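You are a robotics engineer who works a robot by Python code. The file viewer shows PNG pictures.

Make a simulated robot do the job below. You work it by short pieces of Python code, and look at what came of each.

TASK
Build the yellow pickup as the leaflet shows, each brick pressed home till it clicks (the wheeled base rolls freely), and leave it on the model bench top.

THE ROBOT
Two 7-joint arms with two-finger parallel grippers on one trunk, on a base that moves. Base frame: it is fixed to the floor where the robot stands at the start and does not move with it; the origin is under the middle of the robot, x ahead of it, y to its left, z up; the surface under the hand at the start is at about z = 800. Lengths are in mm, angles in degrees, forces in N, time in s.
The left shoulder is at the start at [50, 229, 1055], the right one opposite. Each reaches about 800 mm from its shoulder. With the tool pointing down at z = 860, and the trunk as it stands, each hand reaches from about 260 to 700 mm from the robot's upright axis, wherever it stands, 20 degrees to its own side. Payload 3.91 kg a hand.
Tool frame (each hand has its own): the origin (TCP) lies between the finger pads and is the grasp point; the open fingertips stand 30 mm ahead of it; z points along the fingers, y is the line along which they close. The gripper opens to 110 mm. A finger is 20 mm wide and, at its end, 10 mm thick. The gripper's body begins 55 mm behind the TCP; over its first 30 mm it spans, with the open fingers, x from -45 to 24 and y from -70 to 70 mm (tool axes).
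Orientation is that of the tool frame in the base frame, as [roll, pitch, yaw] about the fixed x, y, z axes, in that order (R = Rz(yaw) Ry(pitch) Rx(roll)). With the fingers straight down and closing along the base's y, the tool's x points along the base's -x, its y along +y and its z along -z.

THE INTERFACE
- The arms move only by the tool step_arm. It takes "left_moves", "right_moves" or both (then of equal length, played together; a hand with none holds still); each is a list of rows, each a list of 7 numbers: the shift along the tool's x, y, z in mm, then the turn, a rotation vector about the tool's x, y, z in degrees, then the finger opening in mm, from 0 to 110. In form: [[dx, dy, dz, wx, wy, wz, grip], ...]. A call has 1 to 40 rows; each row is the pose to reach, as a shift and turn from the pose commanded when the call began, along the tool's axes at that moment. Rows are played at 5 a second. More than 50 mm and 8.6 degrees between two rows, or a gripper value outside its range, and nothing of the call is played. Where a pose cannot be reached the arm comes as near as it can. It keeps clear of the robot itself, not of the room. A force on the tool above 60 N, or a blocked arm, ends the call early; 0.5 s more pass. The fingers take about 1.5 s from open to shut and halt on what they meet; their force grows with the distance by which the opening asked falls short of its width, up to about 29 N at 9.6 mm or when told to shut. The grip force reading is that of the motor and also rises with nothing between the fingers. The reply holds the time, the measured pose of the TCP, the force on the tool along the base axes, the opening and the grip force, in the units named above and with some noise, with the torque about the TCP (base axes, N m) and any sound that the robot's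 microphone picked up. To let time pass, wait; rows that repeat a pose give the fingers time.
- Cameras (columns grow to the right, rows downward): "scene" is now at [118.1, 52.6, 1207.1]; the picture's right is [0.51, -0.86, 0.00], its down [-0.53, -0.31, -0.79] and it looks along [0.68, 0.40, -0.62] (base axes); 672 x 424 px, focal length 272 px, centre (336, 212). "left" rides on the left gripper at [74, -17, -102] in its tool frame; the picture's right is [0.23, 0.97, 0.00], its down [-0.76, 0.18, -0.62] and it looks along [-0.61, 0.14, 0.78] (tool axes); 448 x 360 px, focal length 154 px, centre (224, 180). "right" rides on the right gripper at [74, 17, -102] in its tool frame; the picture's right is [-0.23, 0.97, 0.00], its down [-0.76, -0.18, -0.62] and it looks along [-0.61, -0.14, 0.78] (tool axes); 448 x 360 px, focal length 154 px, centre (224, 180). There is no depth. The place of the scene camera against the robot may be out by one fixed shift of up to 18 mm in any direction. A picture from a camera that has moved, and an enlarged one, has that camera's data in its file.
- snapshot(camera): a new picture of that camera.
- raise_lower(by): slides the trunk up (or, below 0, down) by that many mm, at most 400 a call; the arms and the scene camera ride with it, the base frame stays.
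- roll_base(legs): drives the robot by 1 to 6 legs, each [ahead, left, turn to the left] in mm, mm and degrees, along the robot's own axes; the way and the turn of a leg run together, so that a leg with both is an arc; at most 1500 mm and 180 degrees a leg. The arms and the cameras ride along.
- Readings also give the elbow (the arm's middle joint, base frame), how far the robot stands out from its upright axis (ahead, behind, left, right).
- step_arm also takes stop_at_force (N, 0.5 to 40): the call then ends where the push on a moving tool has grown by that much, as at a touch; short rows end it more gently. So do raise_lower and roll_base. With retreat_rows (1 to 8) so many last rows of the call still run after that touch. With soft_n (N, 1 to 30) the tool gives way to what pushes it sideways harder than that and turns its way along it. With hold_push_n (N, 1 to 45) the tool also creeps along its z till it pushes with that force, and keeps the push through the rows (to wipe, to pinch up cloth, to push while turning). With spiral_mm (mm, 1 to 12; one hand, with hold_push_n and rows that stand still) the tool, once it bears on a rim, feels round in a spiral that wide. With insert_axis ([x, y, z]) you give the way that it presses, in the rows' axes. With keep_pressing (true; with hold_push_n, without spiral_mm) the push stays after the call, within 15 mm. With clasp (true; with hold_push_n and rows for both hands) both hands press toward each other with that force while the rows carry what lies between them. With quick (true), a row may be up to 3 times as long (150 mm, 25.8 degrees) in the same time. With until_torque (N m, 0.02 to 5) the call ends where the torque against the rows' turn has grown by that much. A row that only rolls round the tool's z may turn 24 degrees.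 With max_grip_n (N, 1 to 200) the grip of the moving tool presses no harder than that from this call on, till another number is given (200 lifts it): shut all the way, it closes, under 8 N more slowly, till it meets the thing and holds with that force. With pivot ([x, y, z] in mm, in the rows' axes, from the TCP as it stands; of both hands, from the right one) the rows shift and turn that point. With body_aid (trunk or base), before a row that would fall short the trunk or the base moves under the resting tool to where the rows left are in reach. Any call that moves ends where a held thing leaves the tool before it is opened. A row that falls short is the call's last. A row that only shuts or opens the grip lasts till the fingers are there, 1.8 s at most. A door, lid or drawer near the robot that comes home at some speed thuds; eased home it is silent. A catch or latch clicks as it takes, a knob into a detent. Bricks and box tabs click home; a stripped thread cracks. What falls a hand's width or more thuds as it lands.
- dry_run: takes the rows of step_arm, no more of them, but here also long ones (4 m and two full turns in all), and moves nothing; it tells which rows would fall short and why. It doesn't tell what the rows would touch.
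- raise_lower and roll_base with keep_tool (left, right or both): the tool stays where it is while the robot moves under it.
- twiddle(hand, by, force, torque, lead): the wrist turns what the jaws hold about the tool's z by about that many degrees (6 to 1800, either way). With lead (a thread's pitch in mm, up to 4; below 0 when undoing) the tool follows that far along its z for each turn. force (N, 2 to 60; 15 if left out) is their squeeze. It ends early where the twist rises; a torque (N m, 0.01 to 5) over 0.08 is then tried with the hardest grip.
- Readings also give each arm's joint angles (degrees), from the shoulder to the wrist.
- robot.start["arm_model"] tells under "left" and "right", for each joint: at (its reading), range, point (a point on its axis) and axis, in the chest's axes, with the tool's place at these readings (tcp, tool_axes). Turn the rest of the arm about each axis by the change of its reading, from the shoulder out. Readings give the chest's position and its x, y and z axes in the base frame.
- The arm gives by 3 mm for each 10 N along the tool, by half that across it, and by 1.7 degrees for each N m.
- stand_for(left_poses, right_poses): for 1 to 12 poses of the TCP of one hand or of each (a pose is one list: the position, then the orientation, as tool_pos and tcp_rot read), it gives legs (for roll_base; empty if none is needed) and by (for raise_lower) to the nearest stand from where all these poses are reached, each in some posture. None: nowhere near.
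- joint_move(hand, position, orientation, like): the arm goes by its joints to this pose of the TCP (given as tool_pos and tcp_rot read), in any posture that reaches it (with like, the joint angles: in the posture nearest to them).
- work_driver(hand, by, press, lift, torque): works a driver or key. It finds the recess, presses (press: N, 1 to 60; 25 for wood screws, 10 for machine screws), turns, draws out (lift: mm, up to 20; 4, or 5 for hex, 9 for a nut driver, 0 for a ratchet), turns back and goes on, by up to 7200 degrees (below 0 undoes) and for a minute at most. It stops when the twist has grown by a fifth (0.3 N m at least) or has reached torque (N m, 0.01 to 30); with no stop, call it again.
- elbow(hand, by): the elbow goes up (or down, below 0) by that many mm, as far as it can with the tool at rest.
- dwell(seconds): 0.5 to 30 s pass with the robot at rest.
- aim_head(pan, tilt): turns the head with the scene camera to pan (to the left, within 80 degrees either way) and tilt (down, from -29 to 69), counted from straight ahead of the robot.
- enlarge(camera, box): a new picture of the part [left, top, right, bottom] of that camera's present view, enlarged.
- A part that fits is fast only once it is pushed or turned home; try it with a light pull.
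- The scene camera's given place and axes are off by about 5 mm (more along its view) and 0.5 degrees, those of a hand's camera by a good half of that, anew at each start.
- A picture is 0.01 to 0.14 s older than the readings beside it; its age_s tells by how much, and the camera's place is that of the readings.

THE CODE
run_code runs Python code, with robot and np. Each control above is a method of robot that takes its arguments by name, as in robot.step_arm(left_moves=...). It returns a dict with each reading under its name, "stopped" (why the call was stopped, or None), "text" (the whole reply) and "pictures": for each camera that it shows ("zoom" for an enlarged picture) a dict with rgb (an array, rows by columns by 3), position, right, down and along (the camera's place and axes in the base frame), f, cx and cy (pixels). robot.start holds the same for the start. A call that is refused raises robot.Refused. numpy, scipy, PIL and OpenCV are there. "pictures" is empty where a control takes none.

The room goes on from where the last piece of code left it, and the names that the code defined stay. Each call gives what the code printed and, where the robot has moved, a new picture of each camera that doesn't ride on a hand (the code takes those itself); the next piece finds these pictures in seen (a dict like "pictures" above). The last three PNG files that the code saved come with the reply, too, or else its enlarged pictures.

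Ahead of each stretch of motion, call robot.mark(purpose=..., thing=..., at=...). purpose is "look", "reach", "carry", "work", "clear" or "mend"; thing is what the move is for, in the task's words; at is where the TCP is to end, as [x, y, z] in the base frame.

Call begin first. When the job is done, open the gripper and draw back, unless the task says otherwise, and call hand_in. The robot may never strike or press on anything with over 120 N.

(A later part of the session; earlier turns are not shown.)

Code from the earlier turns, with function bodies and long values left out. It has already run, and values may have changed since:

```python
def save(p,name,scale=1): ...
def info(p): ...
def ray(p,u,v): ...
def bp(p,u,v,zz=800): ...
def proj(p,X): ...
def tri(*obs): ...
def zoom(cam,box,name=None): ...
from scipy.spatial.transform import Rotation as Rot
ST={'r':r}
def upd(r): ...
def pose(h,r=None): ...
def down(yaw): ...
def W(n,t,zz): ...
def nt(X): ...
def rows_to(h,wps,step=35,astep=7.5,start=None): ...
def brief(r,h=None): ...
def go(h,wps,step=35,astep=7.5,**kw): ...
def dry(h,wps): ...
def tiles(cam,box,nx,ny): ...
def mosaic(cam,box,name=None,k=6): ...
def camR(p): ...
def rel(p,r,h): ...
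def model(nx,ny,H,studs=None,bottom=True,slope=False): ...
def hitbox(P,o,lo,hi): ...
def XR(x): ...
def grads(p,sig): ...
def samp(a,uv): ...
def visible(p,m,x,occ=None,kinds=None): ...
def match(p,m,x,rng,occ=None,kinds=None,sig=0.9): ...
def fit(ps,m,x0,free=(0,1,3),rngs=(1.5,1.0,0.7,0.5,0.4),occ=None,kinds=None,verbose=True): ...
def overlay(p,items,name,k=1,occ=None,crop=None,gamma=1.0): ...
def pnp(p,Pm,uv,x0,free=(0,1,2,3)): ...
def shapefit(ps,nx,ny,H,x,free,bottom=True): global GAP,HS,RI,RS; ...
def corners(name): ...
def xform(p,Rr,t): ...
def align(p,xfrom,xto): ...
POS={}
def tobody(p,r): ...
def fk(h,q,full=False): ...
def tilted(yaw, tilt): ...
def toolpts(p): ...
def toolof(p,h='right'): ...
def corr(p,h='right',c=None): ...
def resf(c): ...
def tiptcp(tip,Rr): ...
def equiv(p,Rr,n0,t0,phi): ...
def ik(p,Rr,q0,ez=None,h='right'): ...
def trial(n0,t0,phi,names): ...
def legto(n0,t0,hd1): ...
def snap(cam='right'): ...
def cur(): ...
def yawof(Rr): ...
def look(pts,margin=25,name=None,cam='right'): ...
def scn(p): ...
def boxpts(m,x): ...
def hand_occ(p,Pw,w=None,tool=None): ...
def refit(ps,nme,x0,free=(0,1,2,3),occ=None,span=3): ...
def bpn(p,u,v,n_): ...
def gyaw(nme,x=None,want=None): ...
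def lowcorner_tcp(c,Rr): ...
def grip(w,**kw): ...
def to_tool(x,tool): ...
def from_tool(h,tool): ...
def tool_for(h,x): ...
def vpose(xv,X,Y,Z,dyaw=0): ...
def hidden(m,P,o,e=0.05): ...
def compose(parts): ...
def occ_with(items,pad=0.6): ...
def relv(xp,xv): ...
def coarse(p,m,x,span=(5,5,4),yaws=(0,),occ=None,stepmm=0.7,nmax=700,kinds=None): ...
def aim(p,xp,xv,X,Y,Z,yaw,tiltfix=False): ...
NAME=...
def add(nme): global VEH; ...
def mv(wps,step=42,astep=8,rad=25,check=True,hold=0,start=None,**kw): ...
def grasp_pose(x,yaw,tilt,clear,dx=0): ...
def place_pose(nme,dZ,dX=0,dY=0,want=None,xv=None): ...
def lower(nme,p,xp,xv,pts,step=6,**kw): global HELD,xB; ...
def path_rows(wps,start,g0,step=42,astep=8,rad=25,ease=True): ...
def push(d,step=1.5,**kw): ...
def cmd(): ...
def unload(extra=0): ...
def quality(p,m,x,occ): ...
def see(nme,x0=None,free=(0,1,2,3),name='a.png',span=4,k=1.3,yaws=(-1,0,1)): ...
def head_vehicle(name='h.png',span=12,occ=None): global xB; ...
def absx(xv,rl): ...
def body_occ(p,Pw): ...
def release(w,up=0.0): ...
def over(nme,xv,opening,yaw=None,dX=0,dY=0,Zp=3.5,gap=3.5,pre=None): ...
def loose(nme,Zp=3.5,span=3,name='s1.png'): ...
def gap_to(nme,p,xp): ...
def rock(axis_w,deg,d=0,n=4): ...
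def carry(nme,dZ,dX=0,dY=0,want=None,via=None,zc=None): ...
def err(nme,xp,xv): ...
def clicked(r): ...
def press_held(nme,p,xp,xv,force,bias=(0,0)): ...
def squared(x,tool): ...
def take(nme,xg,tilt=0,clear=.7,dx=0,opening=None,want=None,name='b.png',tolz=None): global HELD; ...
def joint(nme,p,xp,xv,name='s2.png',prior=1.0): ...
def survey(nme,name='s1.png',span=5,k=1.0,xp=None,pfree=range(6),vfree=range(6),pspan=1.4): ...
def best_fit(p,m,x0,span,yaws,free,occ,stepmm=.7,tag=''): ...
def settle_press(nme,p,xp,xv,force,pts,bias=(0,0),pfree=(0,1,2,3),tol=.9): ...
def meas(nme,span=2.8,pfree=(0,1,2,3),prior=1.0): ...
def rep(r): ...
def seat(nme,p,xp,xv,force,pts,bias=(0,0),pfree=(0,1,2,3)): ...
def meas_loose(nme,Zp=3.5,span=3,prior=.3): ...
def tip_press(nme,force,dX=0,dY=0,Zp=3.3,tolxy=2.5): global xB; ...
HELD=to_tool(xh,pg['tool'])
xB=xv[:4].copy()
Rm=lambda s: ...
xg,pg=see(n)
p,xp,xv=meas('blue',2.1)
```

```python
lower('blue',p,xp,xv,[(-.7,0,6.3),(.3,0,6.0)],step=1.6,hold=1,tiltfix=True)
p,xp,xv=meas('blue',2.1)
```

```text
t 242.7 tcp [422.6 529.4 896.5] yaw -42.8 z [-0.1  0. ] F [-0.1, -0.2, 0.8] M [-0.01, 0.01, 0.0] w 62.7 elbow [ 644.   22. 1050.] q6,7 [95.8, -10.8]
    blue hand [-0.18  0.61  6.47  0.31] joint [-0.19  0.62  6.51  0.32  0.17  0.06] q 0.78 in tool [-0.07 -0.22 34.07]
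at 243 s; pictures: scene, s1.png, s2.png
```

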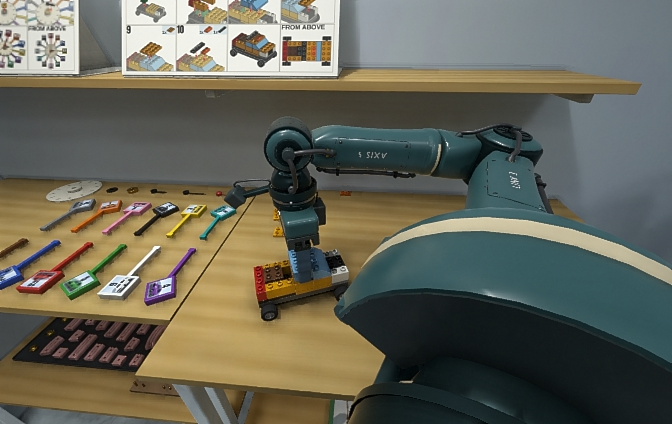

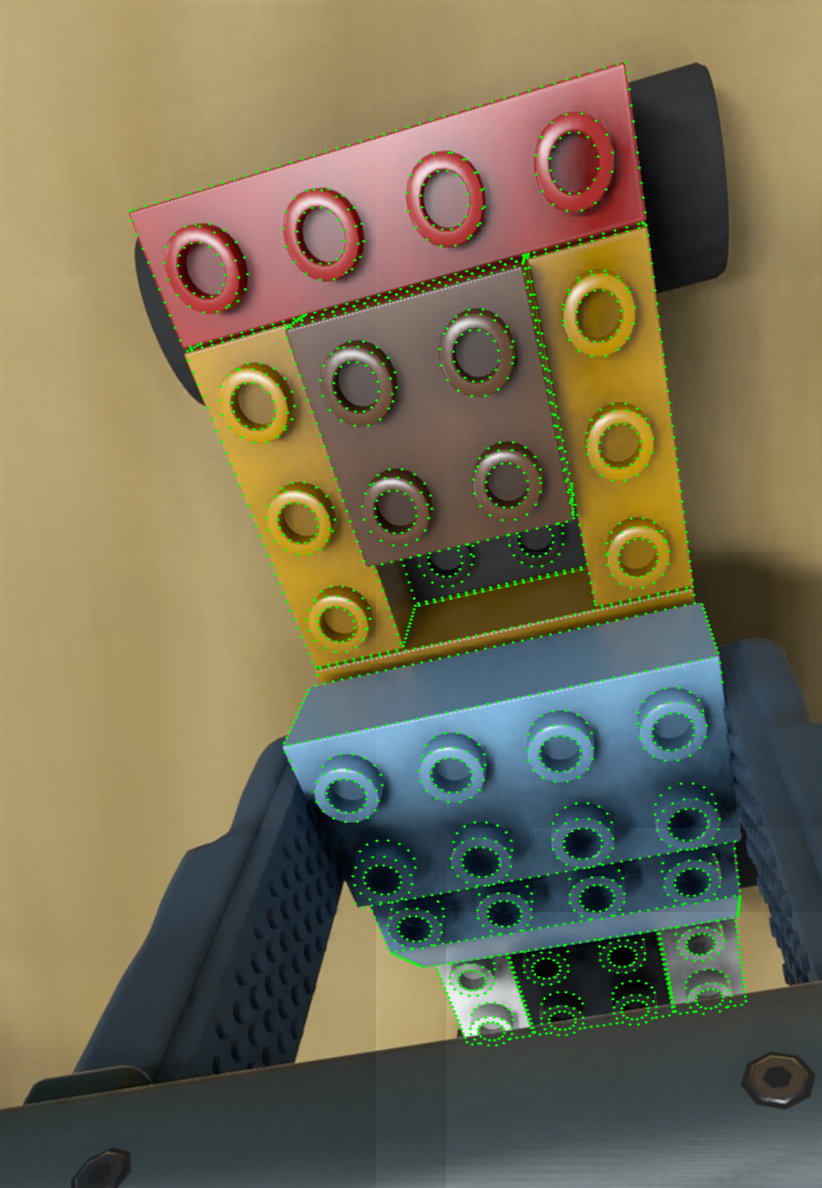

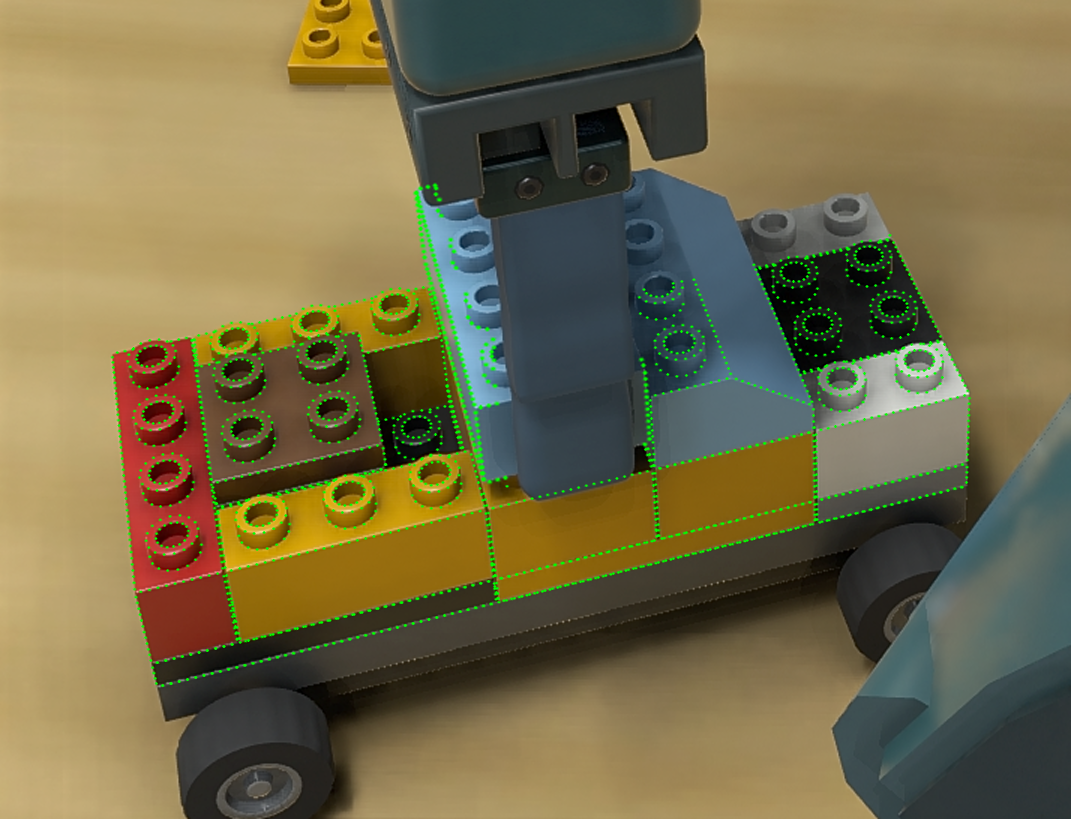

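```python
lower('blue',p,xp,xv,[(.4,0,5.0),(.6,0,2.3)],step=1.3,hold=1)
p,xp,xv=meas('blue',2.1);e=ST['e']
if max(abs(e[0]),abs(e[1]))<.5 and e[2]<3.95:
    robot.mark(purpose='work',thing=NAME['blue'],at=(cur()[0]-[0,0,3.5]).tolist())
    push(e[2]+.41*(25-max(ST['r']['right_wrist_force'][2],0)),step=2.4);p,xp,xv=meas('blue',4)
```

```text
t 243.8 tcp [423.6 528.9 892.8] yaw -43.2 z [-0.1  0.2] F [-0.7, 0.8, 1.8] M [0.01, 0.0, 0.09] w 62.7 elbow [ 644.   17. 1052.] q6,7 [95.1, -10.5]
    blue hand [0.06 0.05 3.6  0.11] joint [-0.    0.04  3.63  0.08  0.06  0.12] q 0.77 in tool [-0.04 -0.24 34.09]
t 245.3 tcp [422.8 528.  890.1] yaw -43.2 z [-0.3  0.4] F [-0.6, -1.2, 25.7] M [-0.23, 0.09, 0.04] w 62.7 elbow [ 643.   18. 1052.] q6,7 [94.0, -10.9]
  >>> ['heard: click']
    blue hand [-0.03  0.09  0.19  0.22] joint [-0.08  0.05  0.1   0.15 -0.36  0.24] q 0.75 in tool [ 0.02 -0.25 34.09]
at 245 s; pictures: scene, s1.png, s2.png
```

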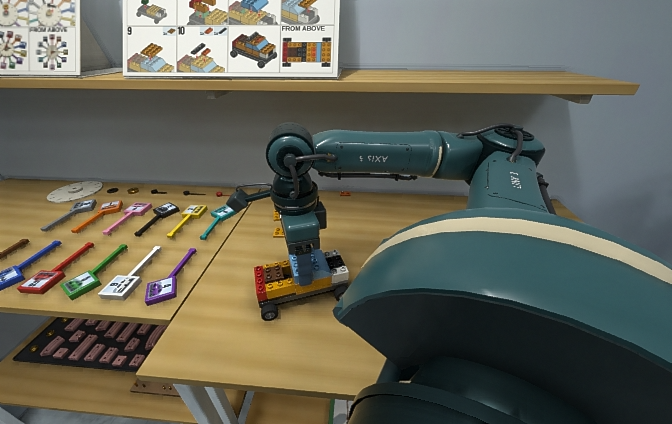

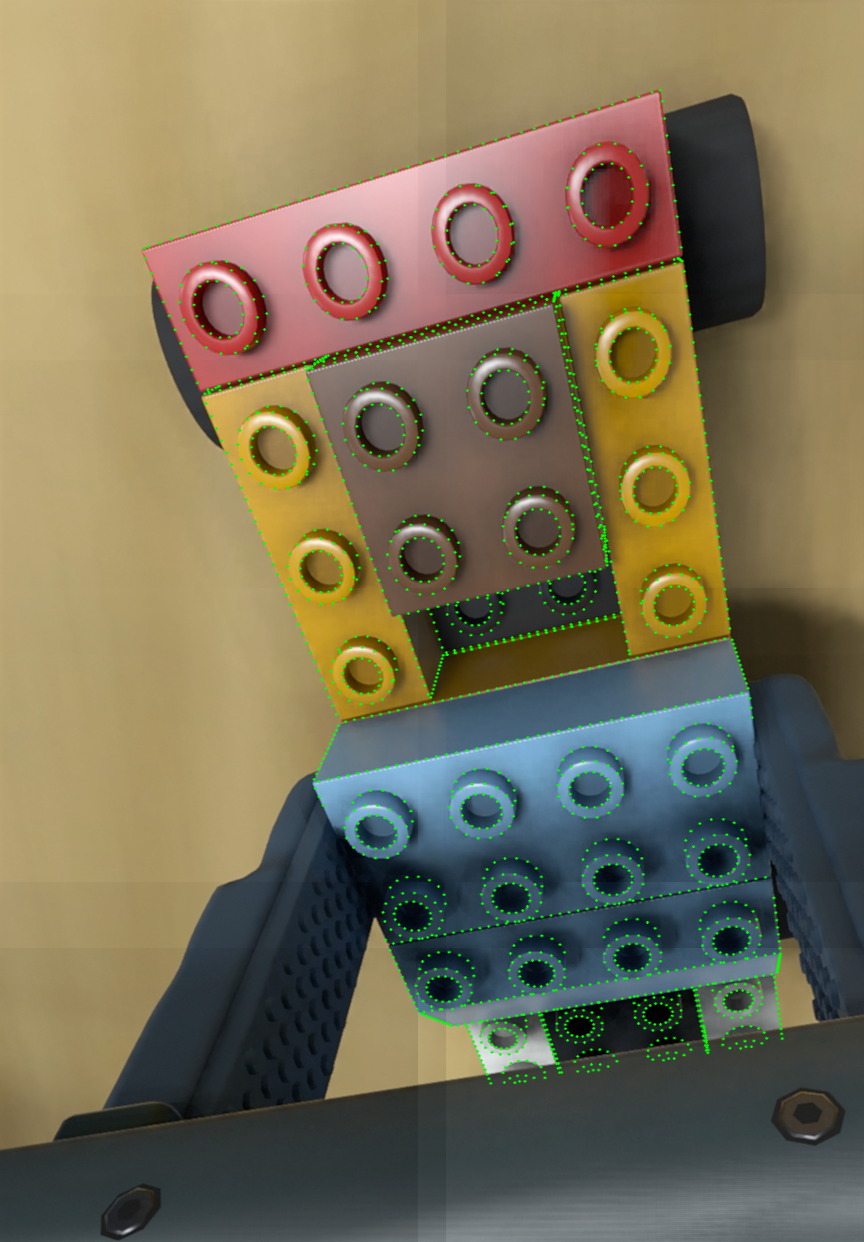

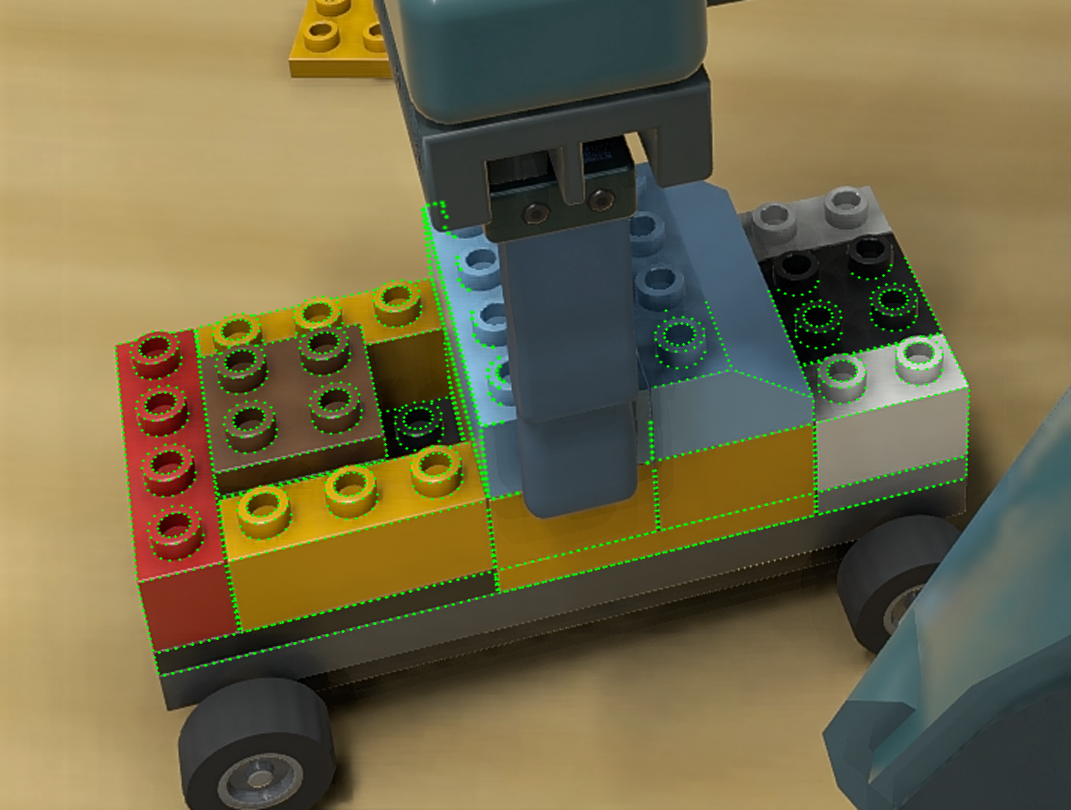

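```python
add('blue');xB=xv[:4].copy();xB[2]=817
robot.mark(purpose='clear',thing=NAME['blue'],at=(cur()[0]+[0,0,27]).tolist())
release(76)
n='yp24';yw=gyaw(n);g,Rg=grasp_pose(np.r_[POS[n][:2],797.5],yw,0,1.1,-1)
print(yw,nt(g))
t,Rt=cur();Rm=lambda s:Rt*Rot.from_rotvec((Rt.inv()*Rg).as_rotvec()*s)
robot.mark(purpose='reach',thing=NAME[n],at=g.tolist())
mv([(t+[0,0,29],Rt,76),(W(680,350,916),Rm(.5),77),(W(742,376,874),Rm(.9),78),(g+[0,0,19],Rg,78)],rad=10,step=40,hold=1)
xg,pg=see(n)
```

```text
t 246.4 tcp [423.8 527.1 890.2] yaw -43.2 z [-0.1  0.2] F [-0.6, -0.1, 0.4] M [0.01, -0.01, 0.01] w 76.0 elbow [ 643.   18. 1052.] q6,7 [94.3, -10.6]
28.62020706043009 [773.76 388.05 830.9 ]
t 249.5 tcp [552.7 667.6 849. ] yaw 28.8 z [-0.3 -0.2] F [-0.1, 0.1, 0.7] M [-0.02, 0.0, 0.0] w 77.8 elbow [ 664.  108. 1028.] q6,7 [92.5, -112.5]
yp24 fit [554.98 668.85 797.54 -61.14] q [0.65 0.66 0.65]
at 250 s; pictures: scene, a.png
```

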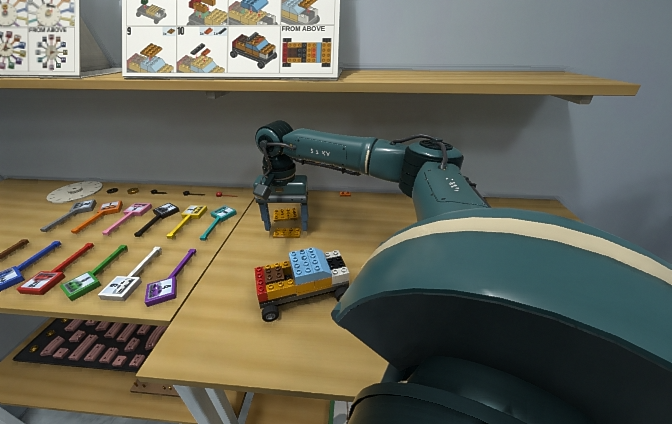

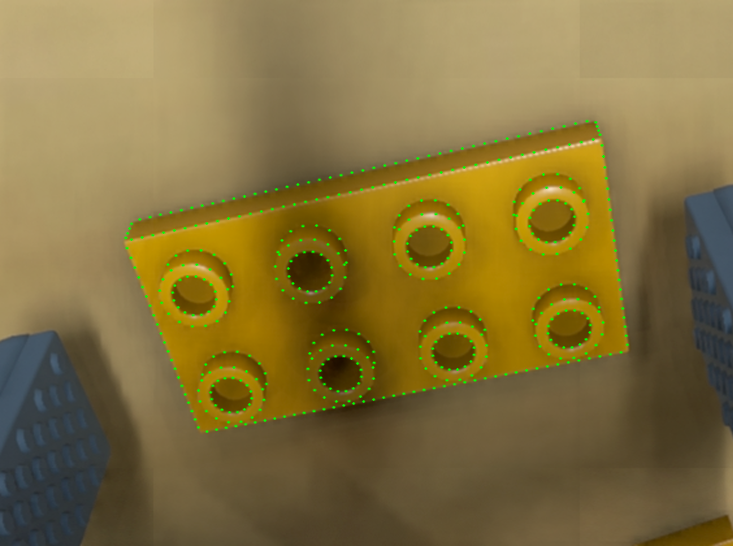

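```python
x3=take('yp24',xg,clear=1.4,dx=-1,opening=75)
assert 32.4<HELD[0][2]<35.6
carry('yp24',16,3,0,want=xB[3],via=[(W(766,380,866),.05),(W(715,318,914),.55),(W(660,266,914),.93)])
p,xp,xv=survey('yp24',span=5,pfree=(0,1,2,3));xp,xv=joint('yp24',p,xp,xv);print(xv)
```

```text
t 250.4 tcp [552.3 668.9 831.5] yaw 28.9 z [-0.1  0.1] F [0.0, -0.3, 0.3] M [0.01, -0.01, 0.02] w 75.2 elbow [ 665.  111. 1025.] q6,7 [90.0, -112.8]
yp24 fit [553.5  668.07 796.47 -61.3 ] q [0.69 0.69 0.69]
before grip: piece in tool [-0.7  -1.42 34.98] tips above underside 2.67
t 251.5 tcp [553.3 668.3 832.1] yaw 28.7 z [0.4 0.3] F [0.2, 0.3, 0.0] M [-0.01, 0.0, -0.03] w 62.7 elbow [ 663.  111. 1025.] q6,7 [89.7, -112.5]
yp24 fit [553.87 668.25 797.77 -61.3    0.     0.06] q [0.67 0.67 0.67]
fit [554.07 668.33 797.59 -61.21   0.63   0.  ] n 460 med 0.045
held [-0.14 -0.38 34.37]
t 254.6 tcp [471.  481.5 905. ] yaw -43.0 z [ 0.2 -0.6] F [0.9, 0.2, -0.5] M [-0.03, 0.0, 0.0] w 62.7 elbow [ 609.  -46. 1072.] q6,7 [94.3, -22.3]
vehicle fit [422.92 526.35 816.82 -43.02   0.32  -0.  ] q [0.62 0.63 0.63]
piece fit [ 470.91  480.85  870.73 -132.88    0.03   -0.34] q [0.71 0.72 0.71]
  in tool [-0.06 -0.36 34.27]
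yp24 error [ 2.14 -0.22 15.54  0.14  0.04 -0.66]
joint n [464, 1321, 262, 2665] in tool [-0.14 -0.37 34.32] yp24 error [ 2.21 -0.22 15.57  0.13  0.37 -0.63]
[422.88 526.36 816.76 -43.03   0.3    0.04]
at 255 s; pictures: scene, b.png, s1.png, s2.png
```

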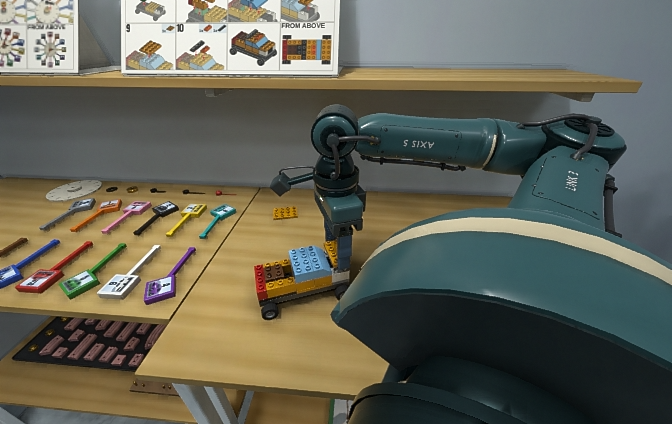

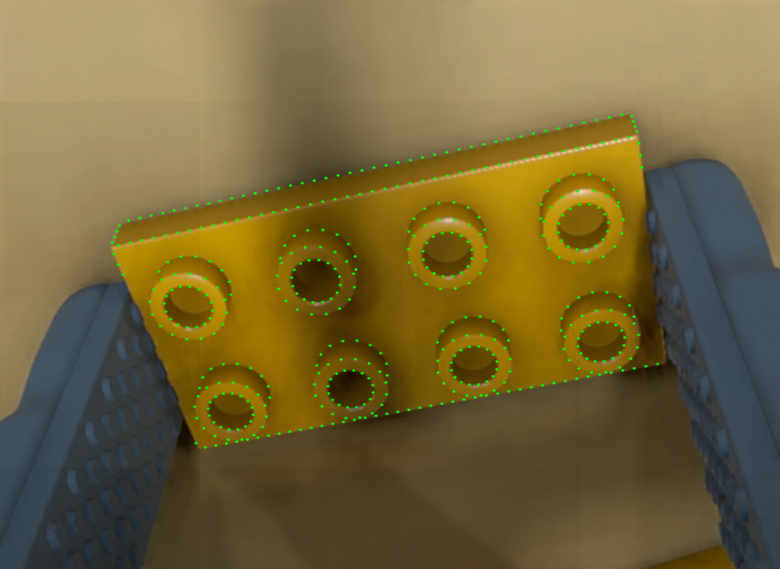

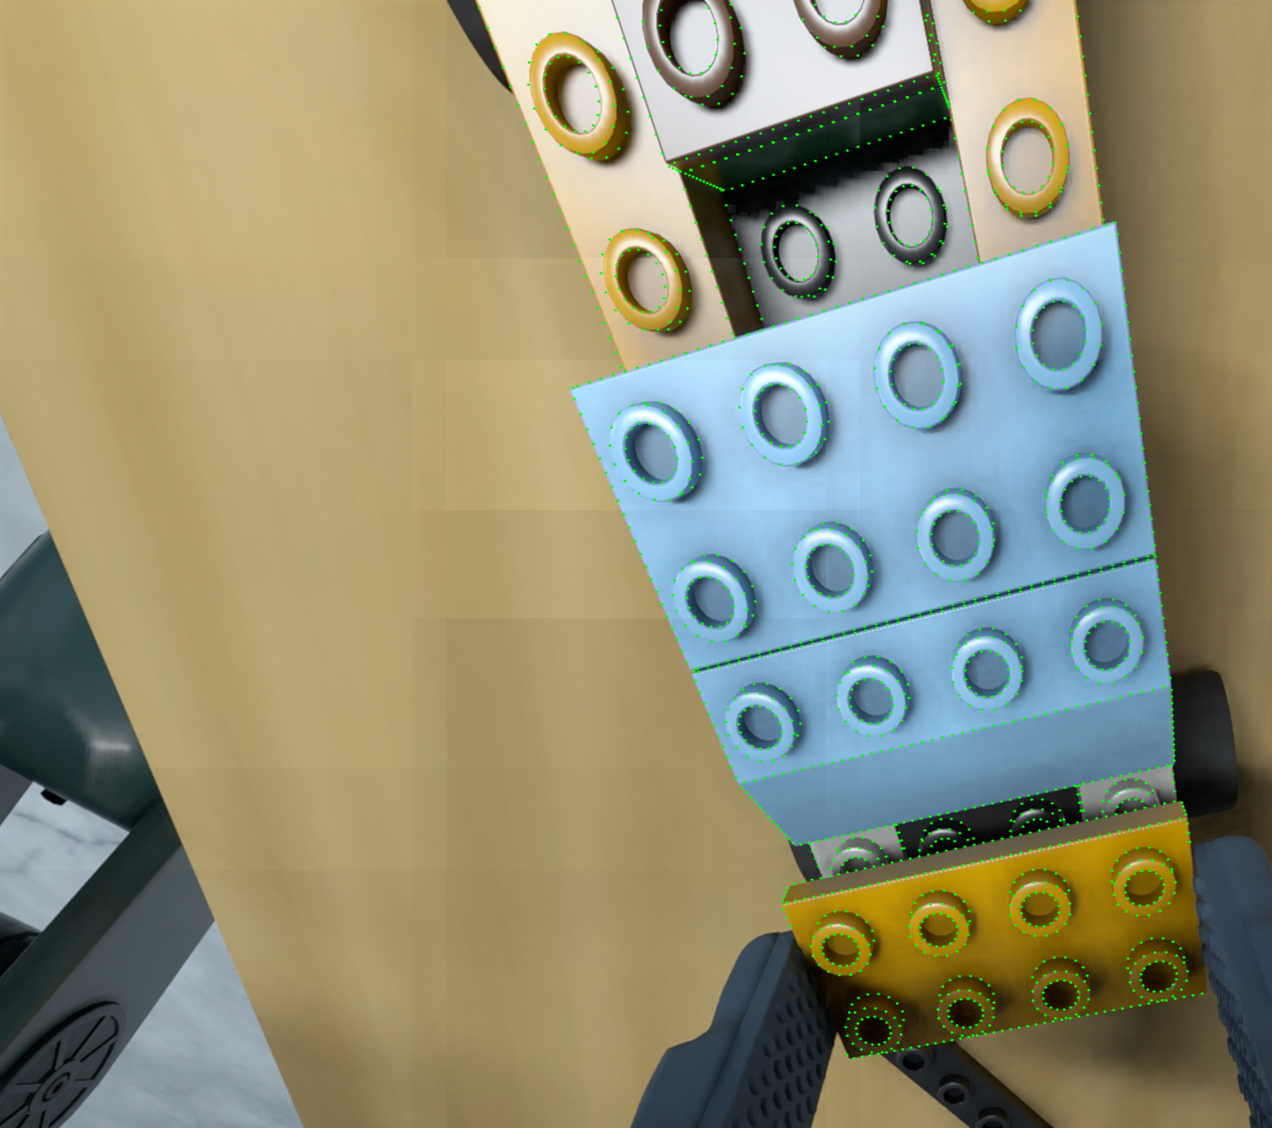

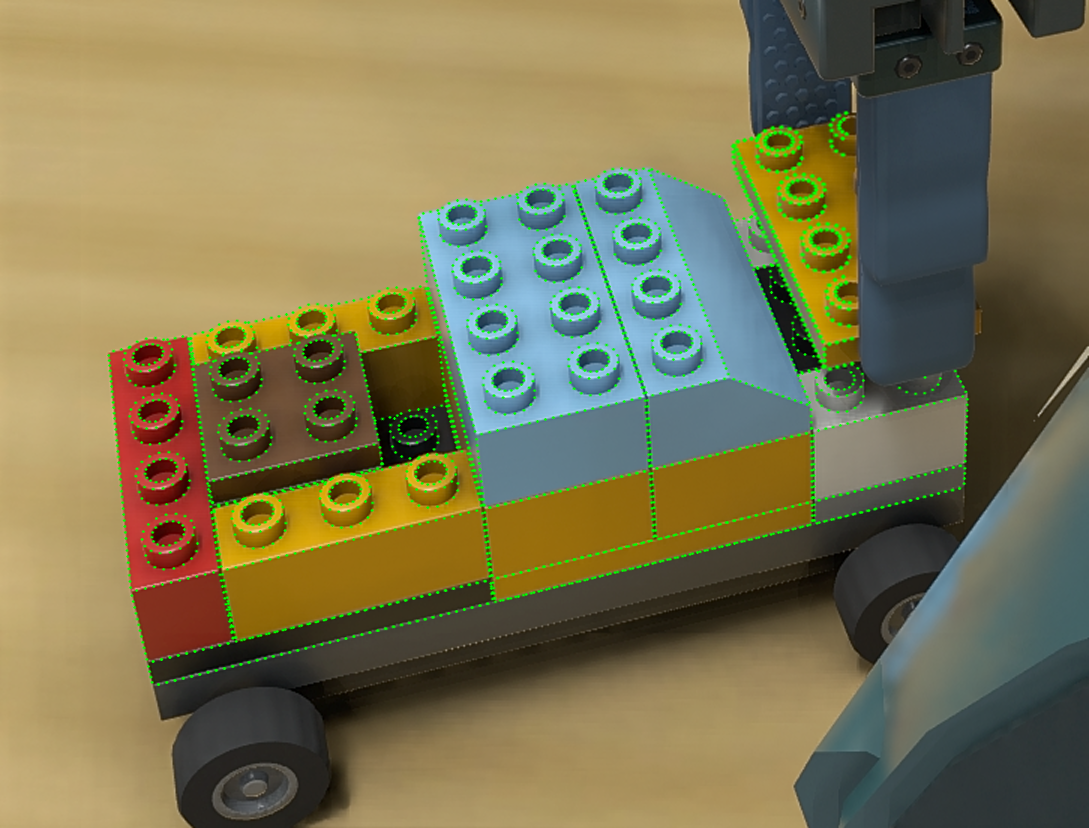

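```python
lower('yp24',p,xp,xv,[(.9,0,9),(.3,0,6.2)],step=5,hold=1,tiltfix=True)
p,xp,xv=meas('yp24');e=ST['e']
if max(abs(e[0]),abs(e[1]))<1.1 and e[2]>4.5:
    lower('yp24',p,xp,xv,[(-.25,0,min(5.0,e[2])),(-.35,0,2.3)],step=1.3,hold=1)
    p,xp,xv=meas('yp24',2.1);e=ST['e']
    if max(abs(e[0]),abs(e[1]))<.45 and e[2]<3.95:
        robot.mark(purpose='work',thing=NAME['yp24'],at=(cur()[0]-[0,0,3.5]).tolist())
        push(e[2]+.41*(25-max(ST['r']['right_wrist_force'][2],0)),step=2.4);p,xp,xv=meas('yp24',4)
```

```text
t 255.7 tcp [470.2 483.6 897.1] yaw -43.0 z [0.4 0.2] F [-0.3, 1.0, 0.5] M [-0.02, -0.01, 0.0] w 62.7 elbow [ 609.  -42. 1070.] q6,7 [92.7, -22.0]
    yp24 hand [0.42 0.38 6.47 0.14] joint [ 0.42  0.42  6.62  0.16 -0.02  0.09] q 0.73 in tool [-0.15 -0.36 34.32]
t 256.8 tcp [469.7 483.7 892.3] yaw -43.4 z [0.3 0.2] F [0.9, 0.6, 2.9] M [-0.01, -0.01, 0.06] w 62.7 elbow [ 612.  -42. 1067.] q6,7 [92.1, -21.3]
    yp24 hand [ 0.07  0.03  3.65 -0.19] joint [ 0.12  0.02  3.6  -0.26 -0.1   0.09] q 0.73 in tool [-0.12 -0.38 34.33]
t 258.2 tcp [469.2 485.  889.2] yaw -43.4 z [0.5 0.6] F [1.0, 0.8, 25.1] M [-0.09, -0.02, 0.07] w 62.7 elbow [ 609.  -46. 1068.] q6,7 [90.8, -21.5]
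    yp24 hand [0.04 0.08 0.48 0.04] joint [ 0.07  0.03  0.37 -0.11 -0.43  0.21] q 0.71 in tool [-0.11 -0.38 34.17]
at 258 s; pictures: scene, s1.png, s2.png
```

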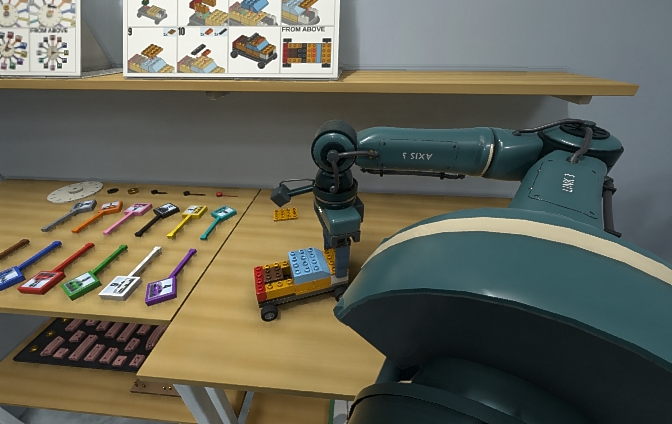

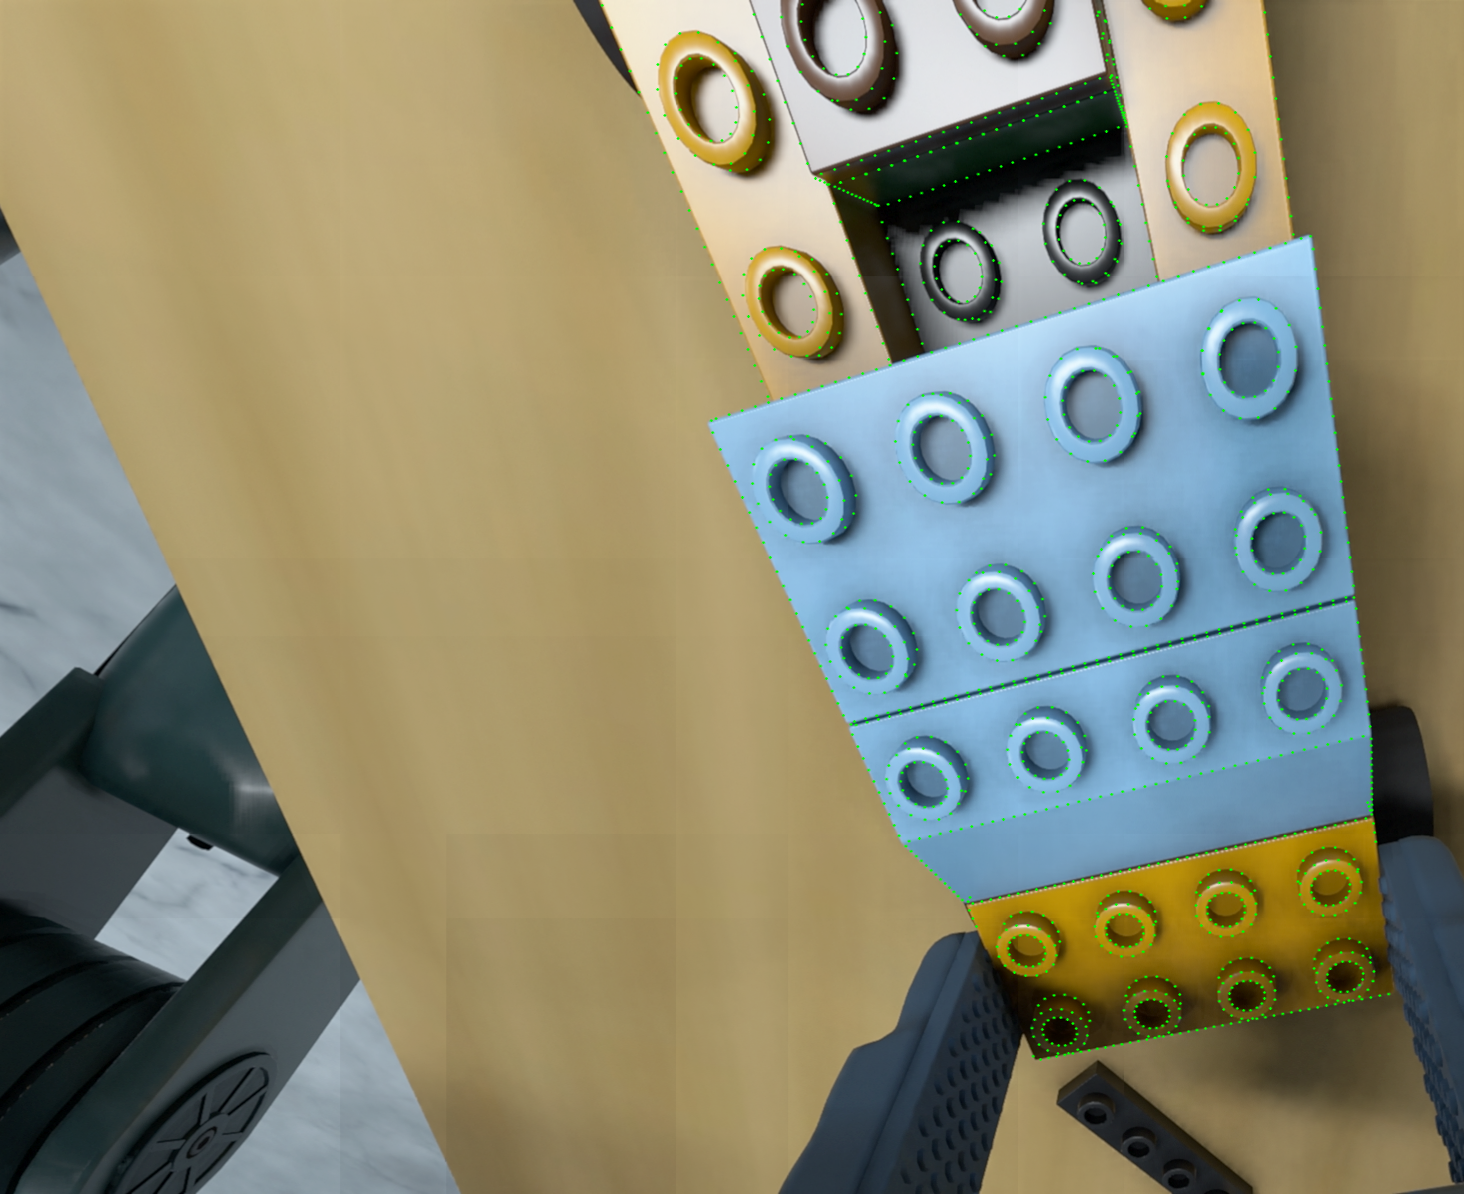

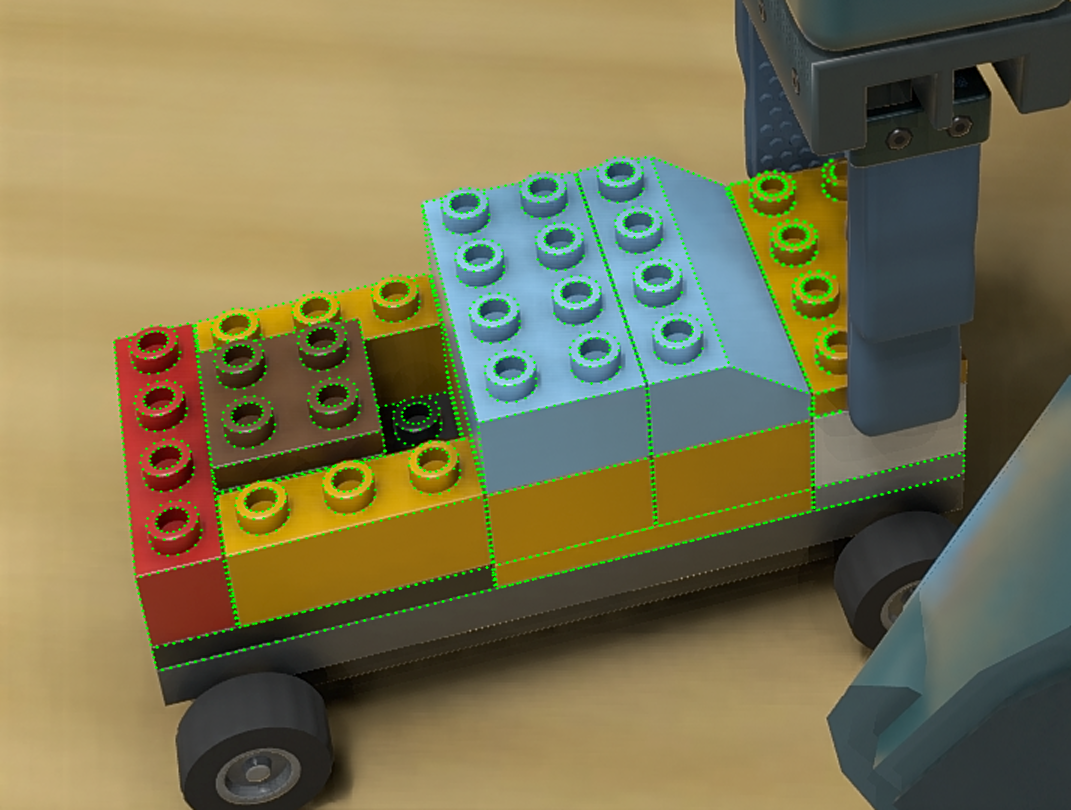

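```python
ax=np.array([np.cos(np.radians(xv[3])),np.sin(np.radians(xv[3])),0])
rock(ax,0.8,1.4,n=3)
p,xp,xv=meas('yp24',2.1)
```

```text
t 259.4 tcp [468.7 484.1 889.4] yaw -43.5 z [0.8 1.2] F [0.6, 1.1, 27.2] M [-0.17, 0.05, 0.02] w 63.0 elbow [ 610.  -47. 1071.] q6,7 [90.1, -21.3]
  >>> ['heard: click']
    yp24 hand [-0.25  0.25  0.52  0.52] joint [ 0.03  0.01  0.02 -0.11 -0.23 -0.08] q 0.62 in tool [-0.13 -0.39 33.53]
at 259 s; pictures: scene, s1.png, s2.png
```

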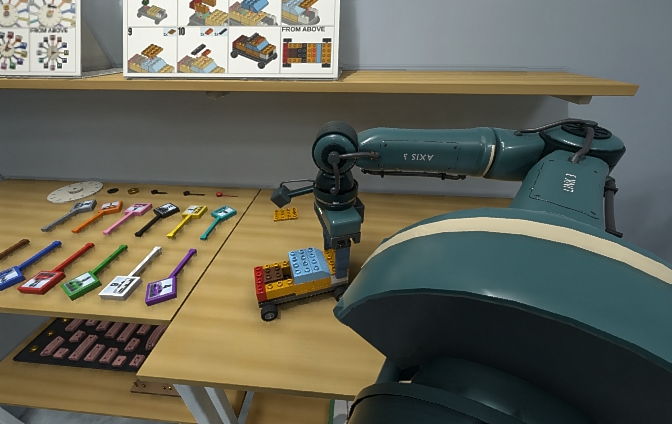

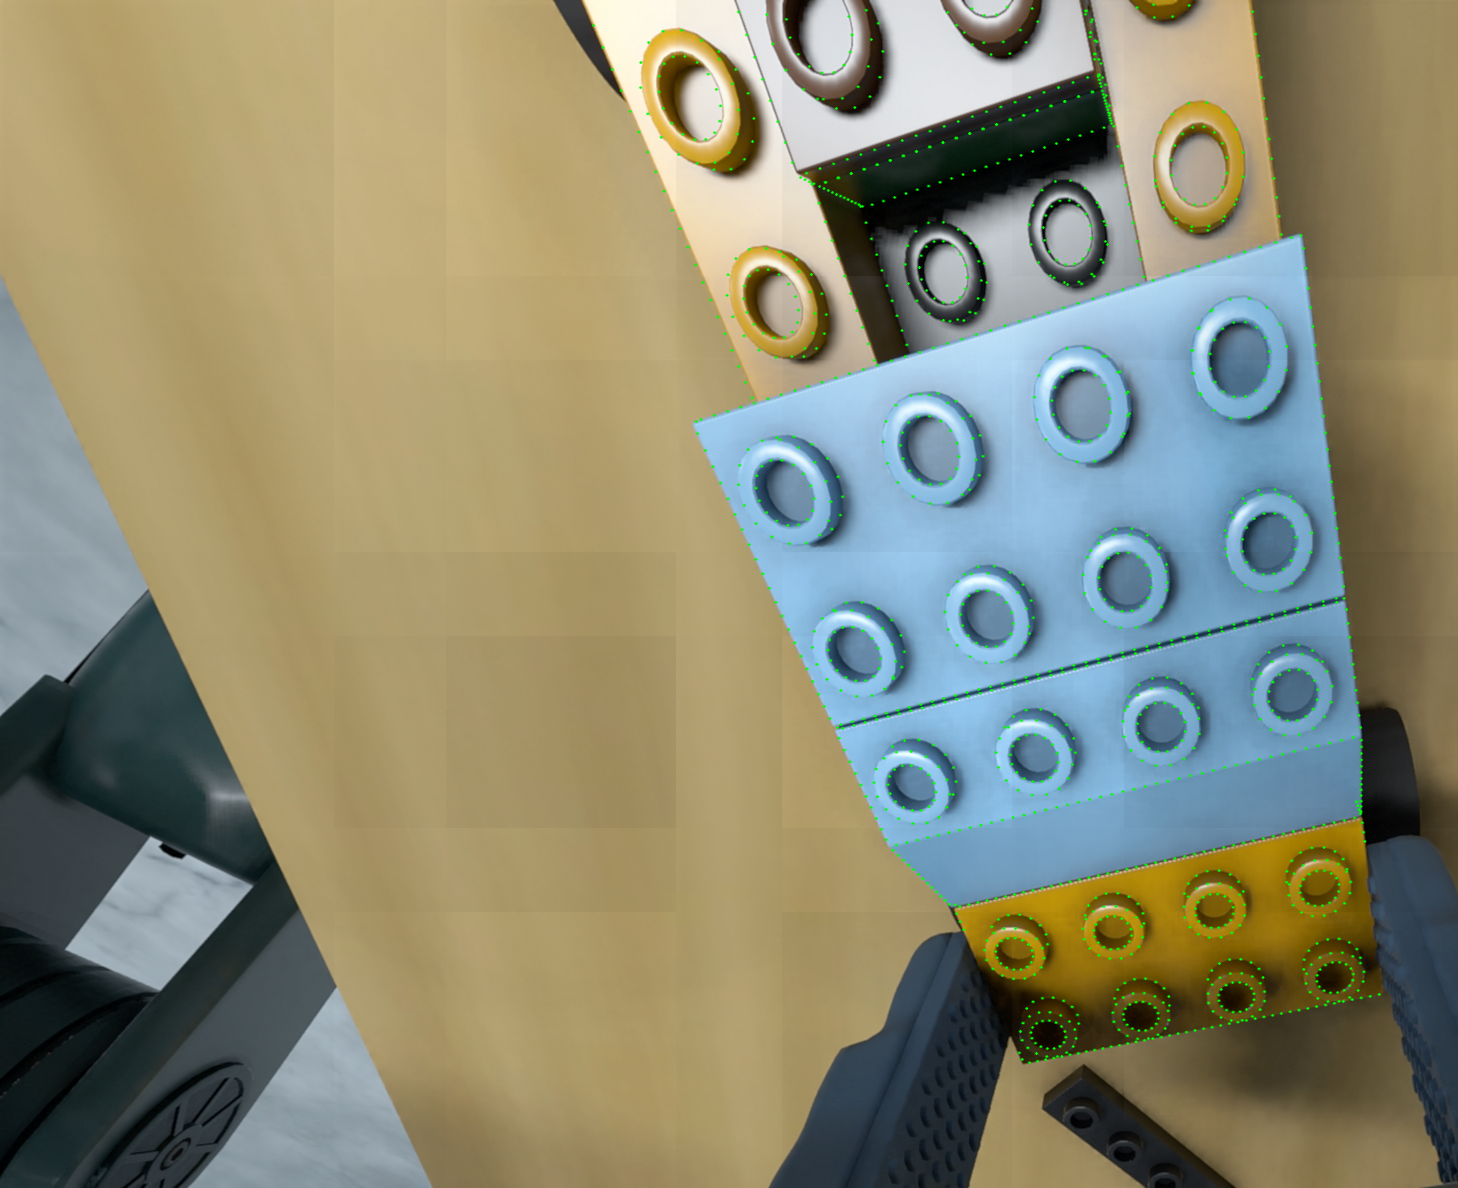

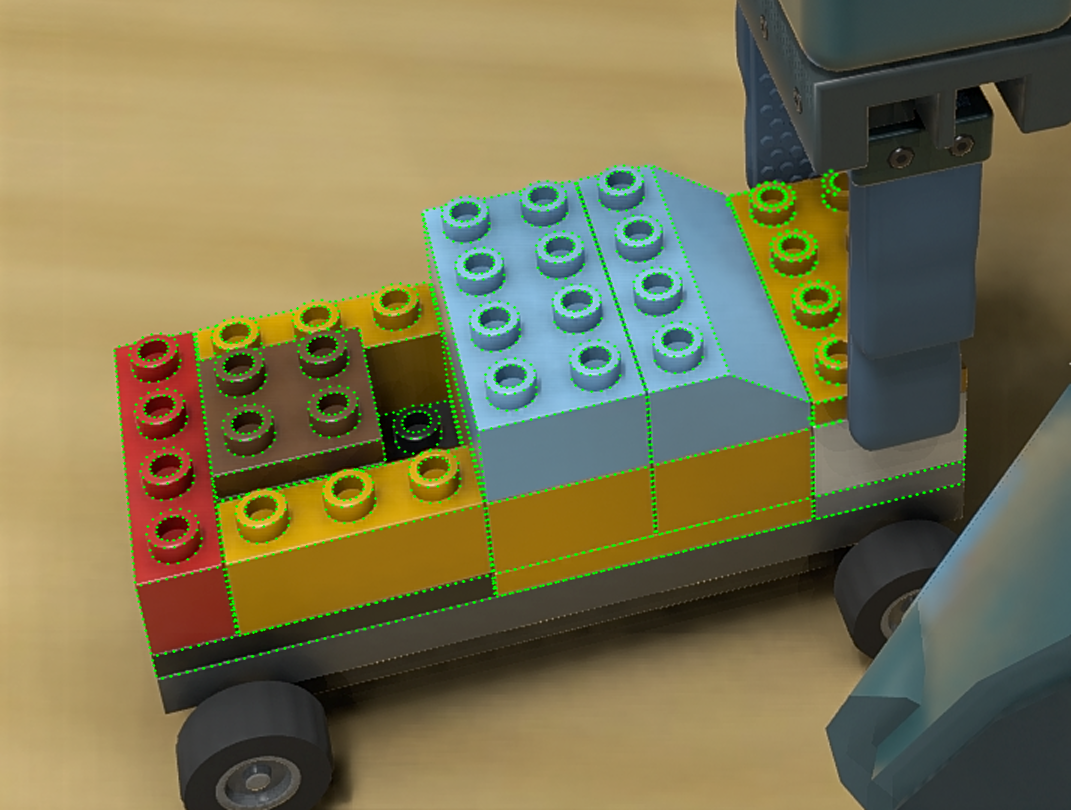

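```python
add('yp24');xB=xv[:4].copy();xB[2]=817
robot.mark(purpose='clear',thing=NAME['yp24'],at=(cur()[0]+[0,0,27]).tolist())
release(76)
n='yp34';yw=gyaw(n);g,Rg=grasp_pose(np.r_[POS[n][:2],797.3],yw,0,1.1,0)
print(yw,nt(g))
t,Rt=cur();Rm=lambda s:Rt*Rot.from_rotvec((Rt.inv()*Rg).as_rotvec()*s)
robot.mark(purpose='reach',thing=NAME[n],at=g.tolist())
mv([(t+[0,0,26],Rt,76),(W(690,300,914),Rm(.3),77),(W(755,348,876),Rm(.65),78),(g+[0,0,19],Rg,78)],rad=10,step=40,hold=1)
xg,pg=see(n)
```

```text
t 260.7 tcp [469.6 484.1 889.5] yaw -43.4 z [1.1 0.6] F [0.8, 0.1, 0.3] M [0.04, -0.02, 0.01] w 75.9 elbow [ 608.  -46. 1071.] q6,7 [91.0, -20.8]
40.06795740792105 [856.22 413.58 830.7 ]
t 264.1 tcp [616.4 723.8 849.2] yaw 40.3 z [-0.2  0.2] F [0.3, -0.2, -0.5] M [-0.02, 0.01, 0.02] w 77.8 elbow [ 660.  187. 1022.] q6,7 [93.4, -143.1]
yp34 fit [618.48 723.73 798.49 -49.82] q [0.68 0.67 0.68]
at 264 s; pictures: scene, a.png
```

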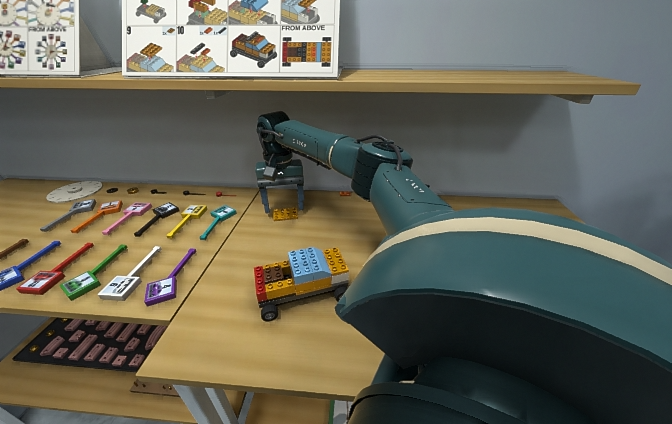

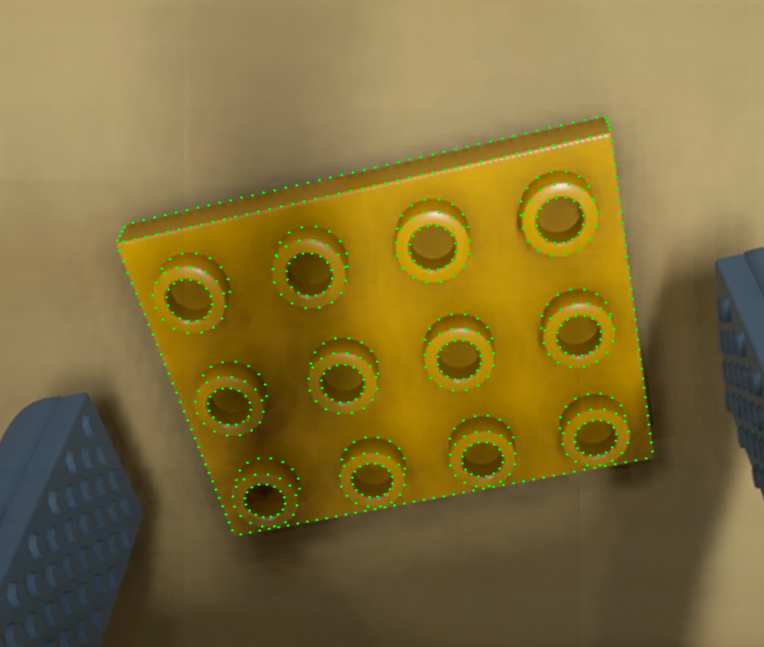

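```python
x3=take('yp34',xg,clear=1.0,dx=0,opening=75)
assert 32.2<HELD[0][2]<35.8
carry('yp34',14,0,0,want=xB[3],via=[(W(845,408,862),.04),(W(752,368,880),.4),(W(688,342,929),.72)])
p,xp,xv=survey('yp34',span=5,pfree=(0,1,2,3));xp,xv=joint('yp34',p,xp,xv);print(xv)
```

```text
t 264.9 tcp [618.8 723.5 831.8] yaw 40.2 z [-0.2  0.2] F [-0.4, -0.1, 0.3] M [-0.02, 0.03, 0.01] w 75.8 elbow [ 661.  187. 1019.] q6,7 [91.4, -143.8]
yp34 fit [618.29 723.5  797.68 -49.89] q [0.67 0.67 0.68]
before grip: piece in tool [ 0.43  0.16 34.13] tips above underside 1.83
t 265.9 tcp [618.7 723.7 831.8] yaw 40.2 z [-0.2  0.2] F [1.2, 0.4, -0.3] M [0.04, 0.0, -0.04] w 62.6 elbow [ 661.  187. 1019.] q6,7 [91.4, -143.8]
yp34 fit [618.43 723.17 797.83 -49.84   0.     0.25] q [0.64 0.64 0.64]
fit [618.62 723.28 797.59 -49.63   0.5    0.21] n 640 med 0.042
held [ 0.53 -0.35 33.98]
t 269.2 tcp [428.3 521.7 923.5] yaw -43.2 z [-0.2 -0.2] F [-0.4, -0.7, 0.0] M [-0.02, 0.0, 0.02] w 62.6 elbow [ 641.   17. 1056.] q6,7 [100.2, -11.3]
vehicle fit [421.87 527.35 816.87 -43.18   0.23  -0.09] q [0.53 0.53 0.53]
piece fit [ 427.51  521.71  889.66 -133.01    0.04   -0.28] q [0.71 0.72 0.71]
  in tool [ 0.63 -0.34 33.86]
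yp34 error [ 0.08  0.05 15.15  0.18 -0.04 -0.54]
joint n [643, 1727, 316, 2499] in tool [ 0.47 -0.37 34.02] yp34 error [ 0.21 -0.01 14.95  0.17  0.45 -0.51]
[421.84 527.38 816.94 -43.19   0.22  -0.03]
at 269 s; pictures: scene, b.png, s1.png, s2.png
```

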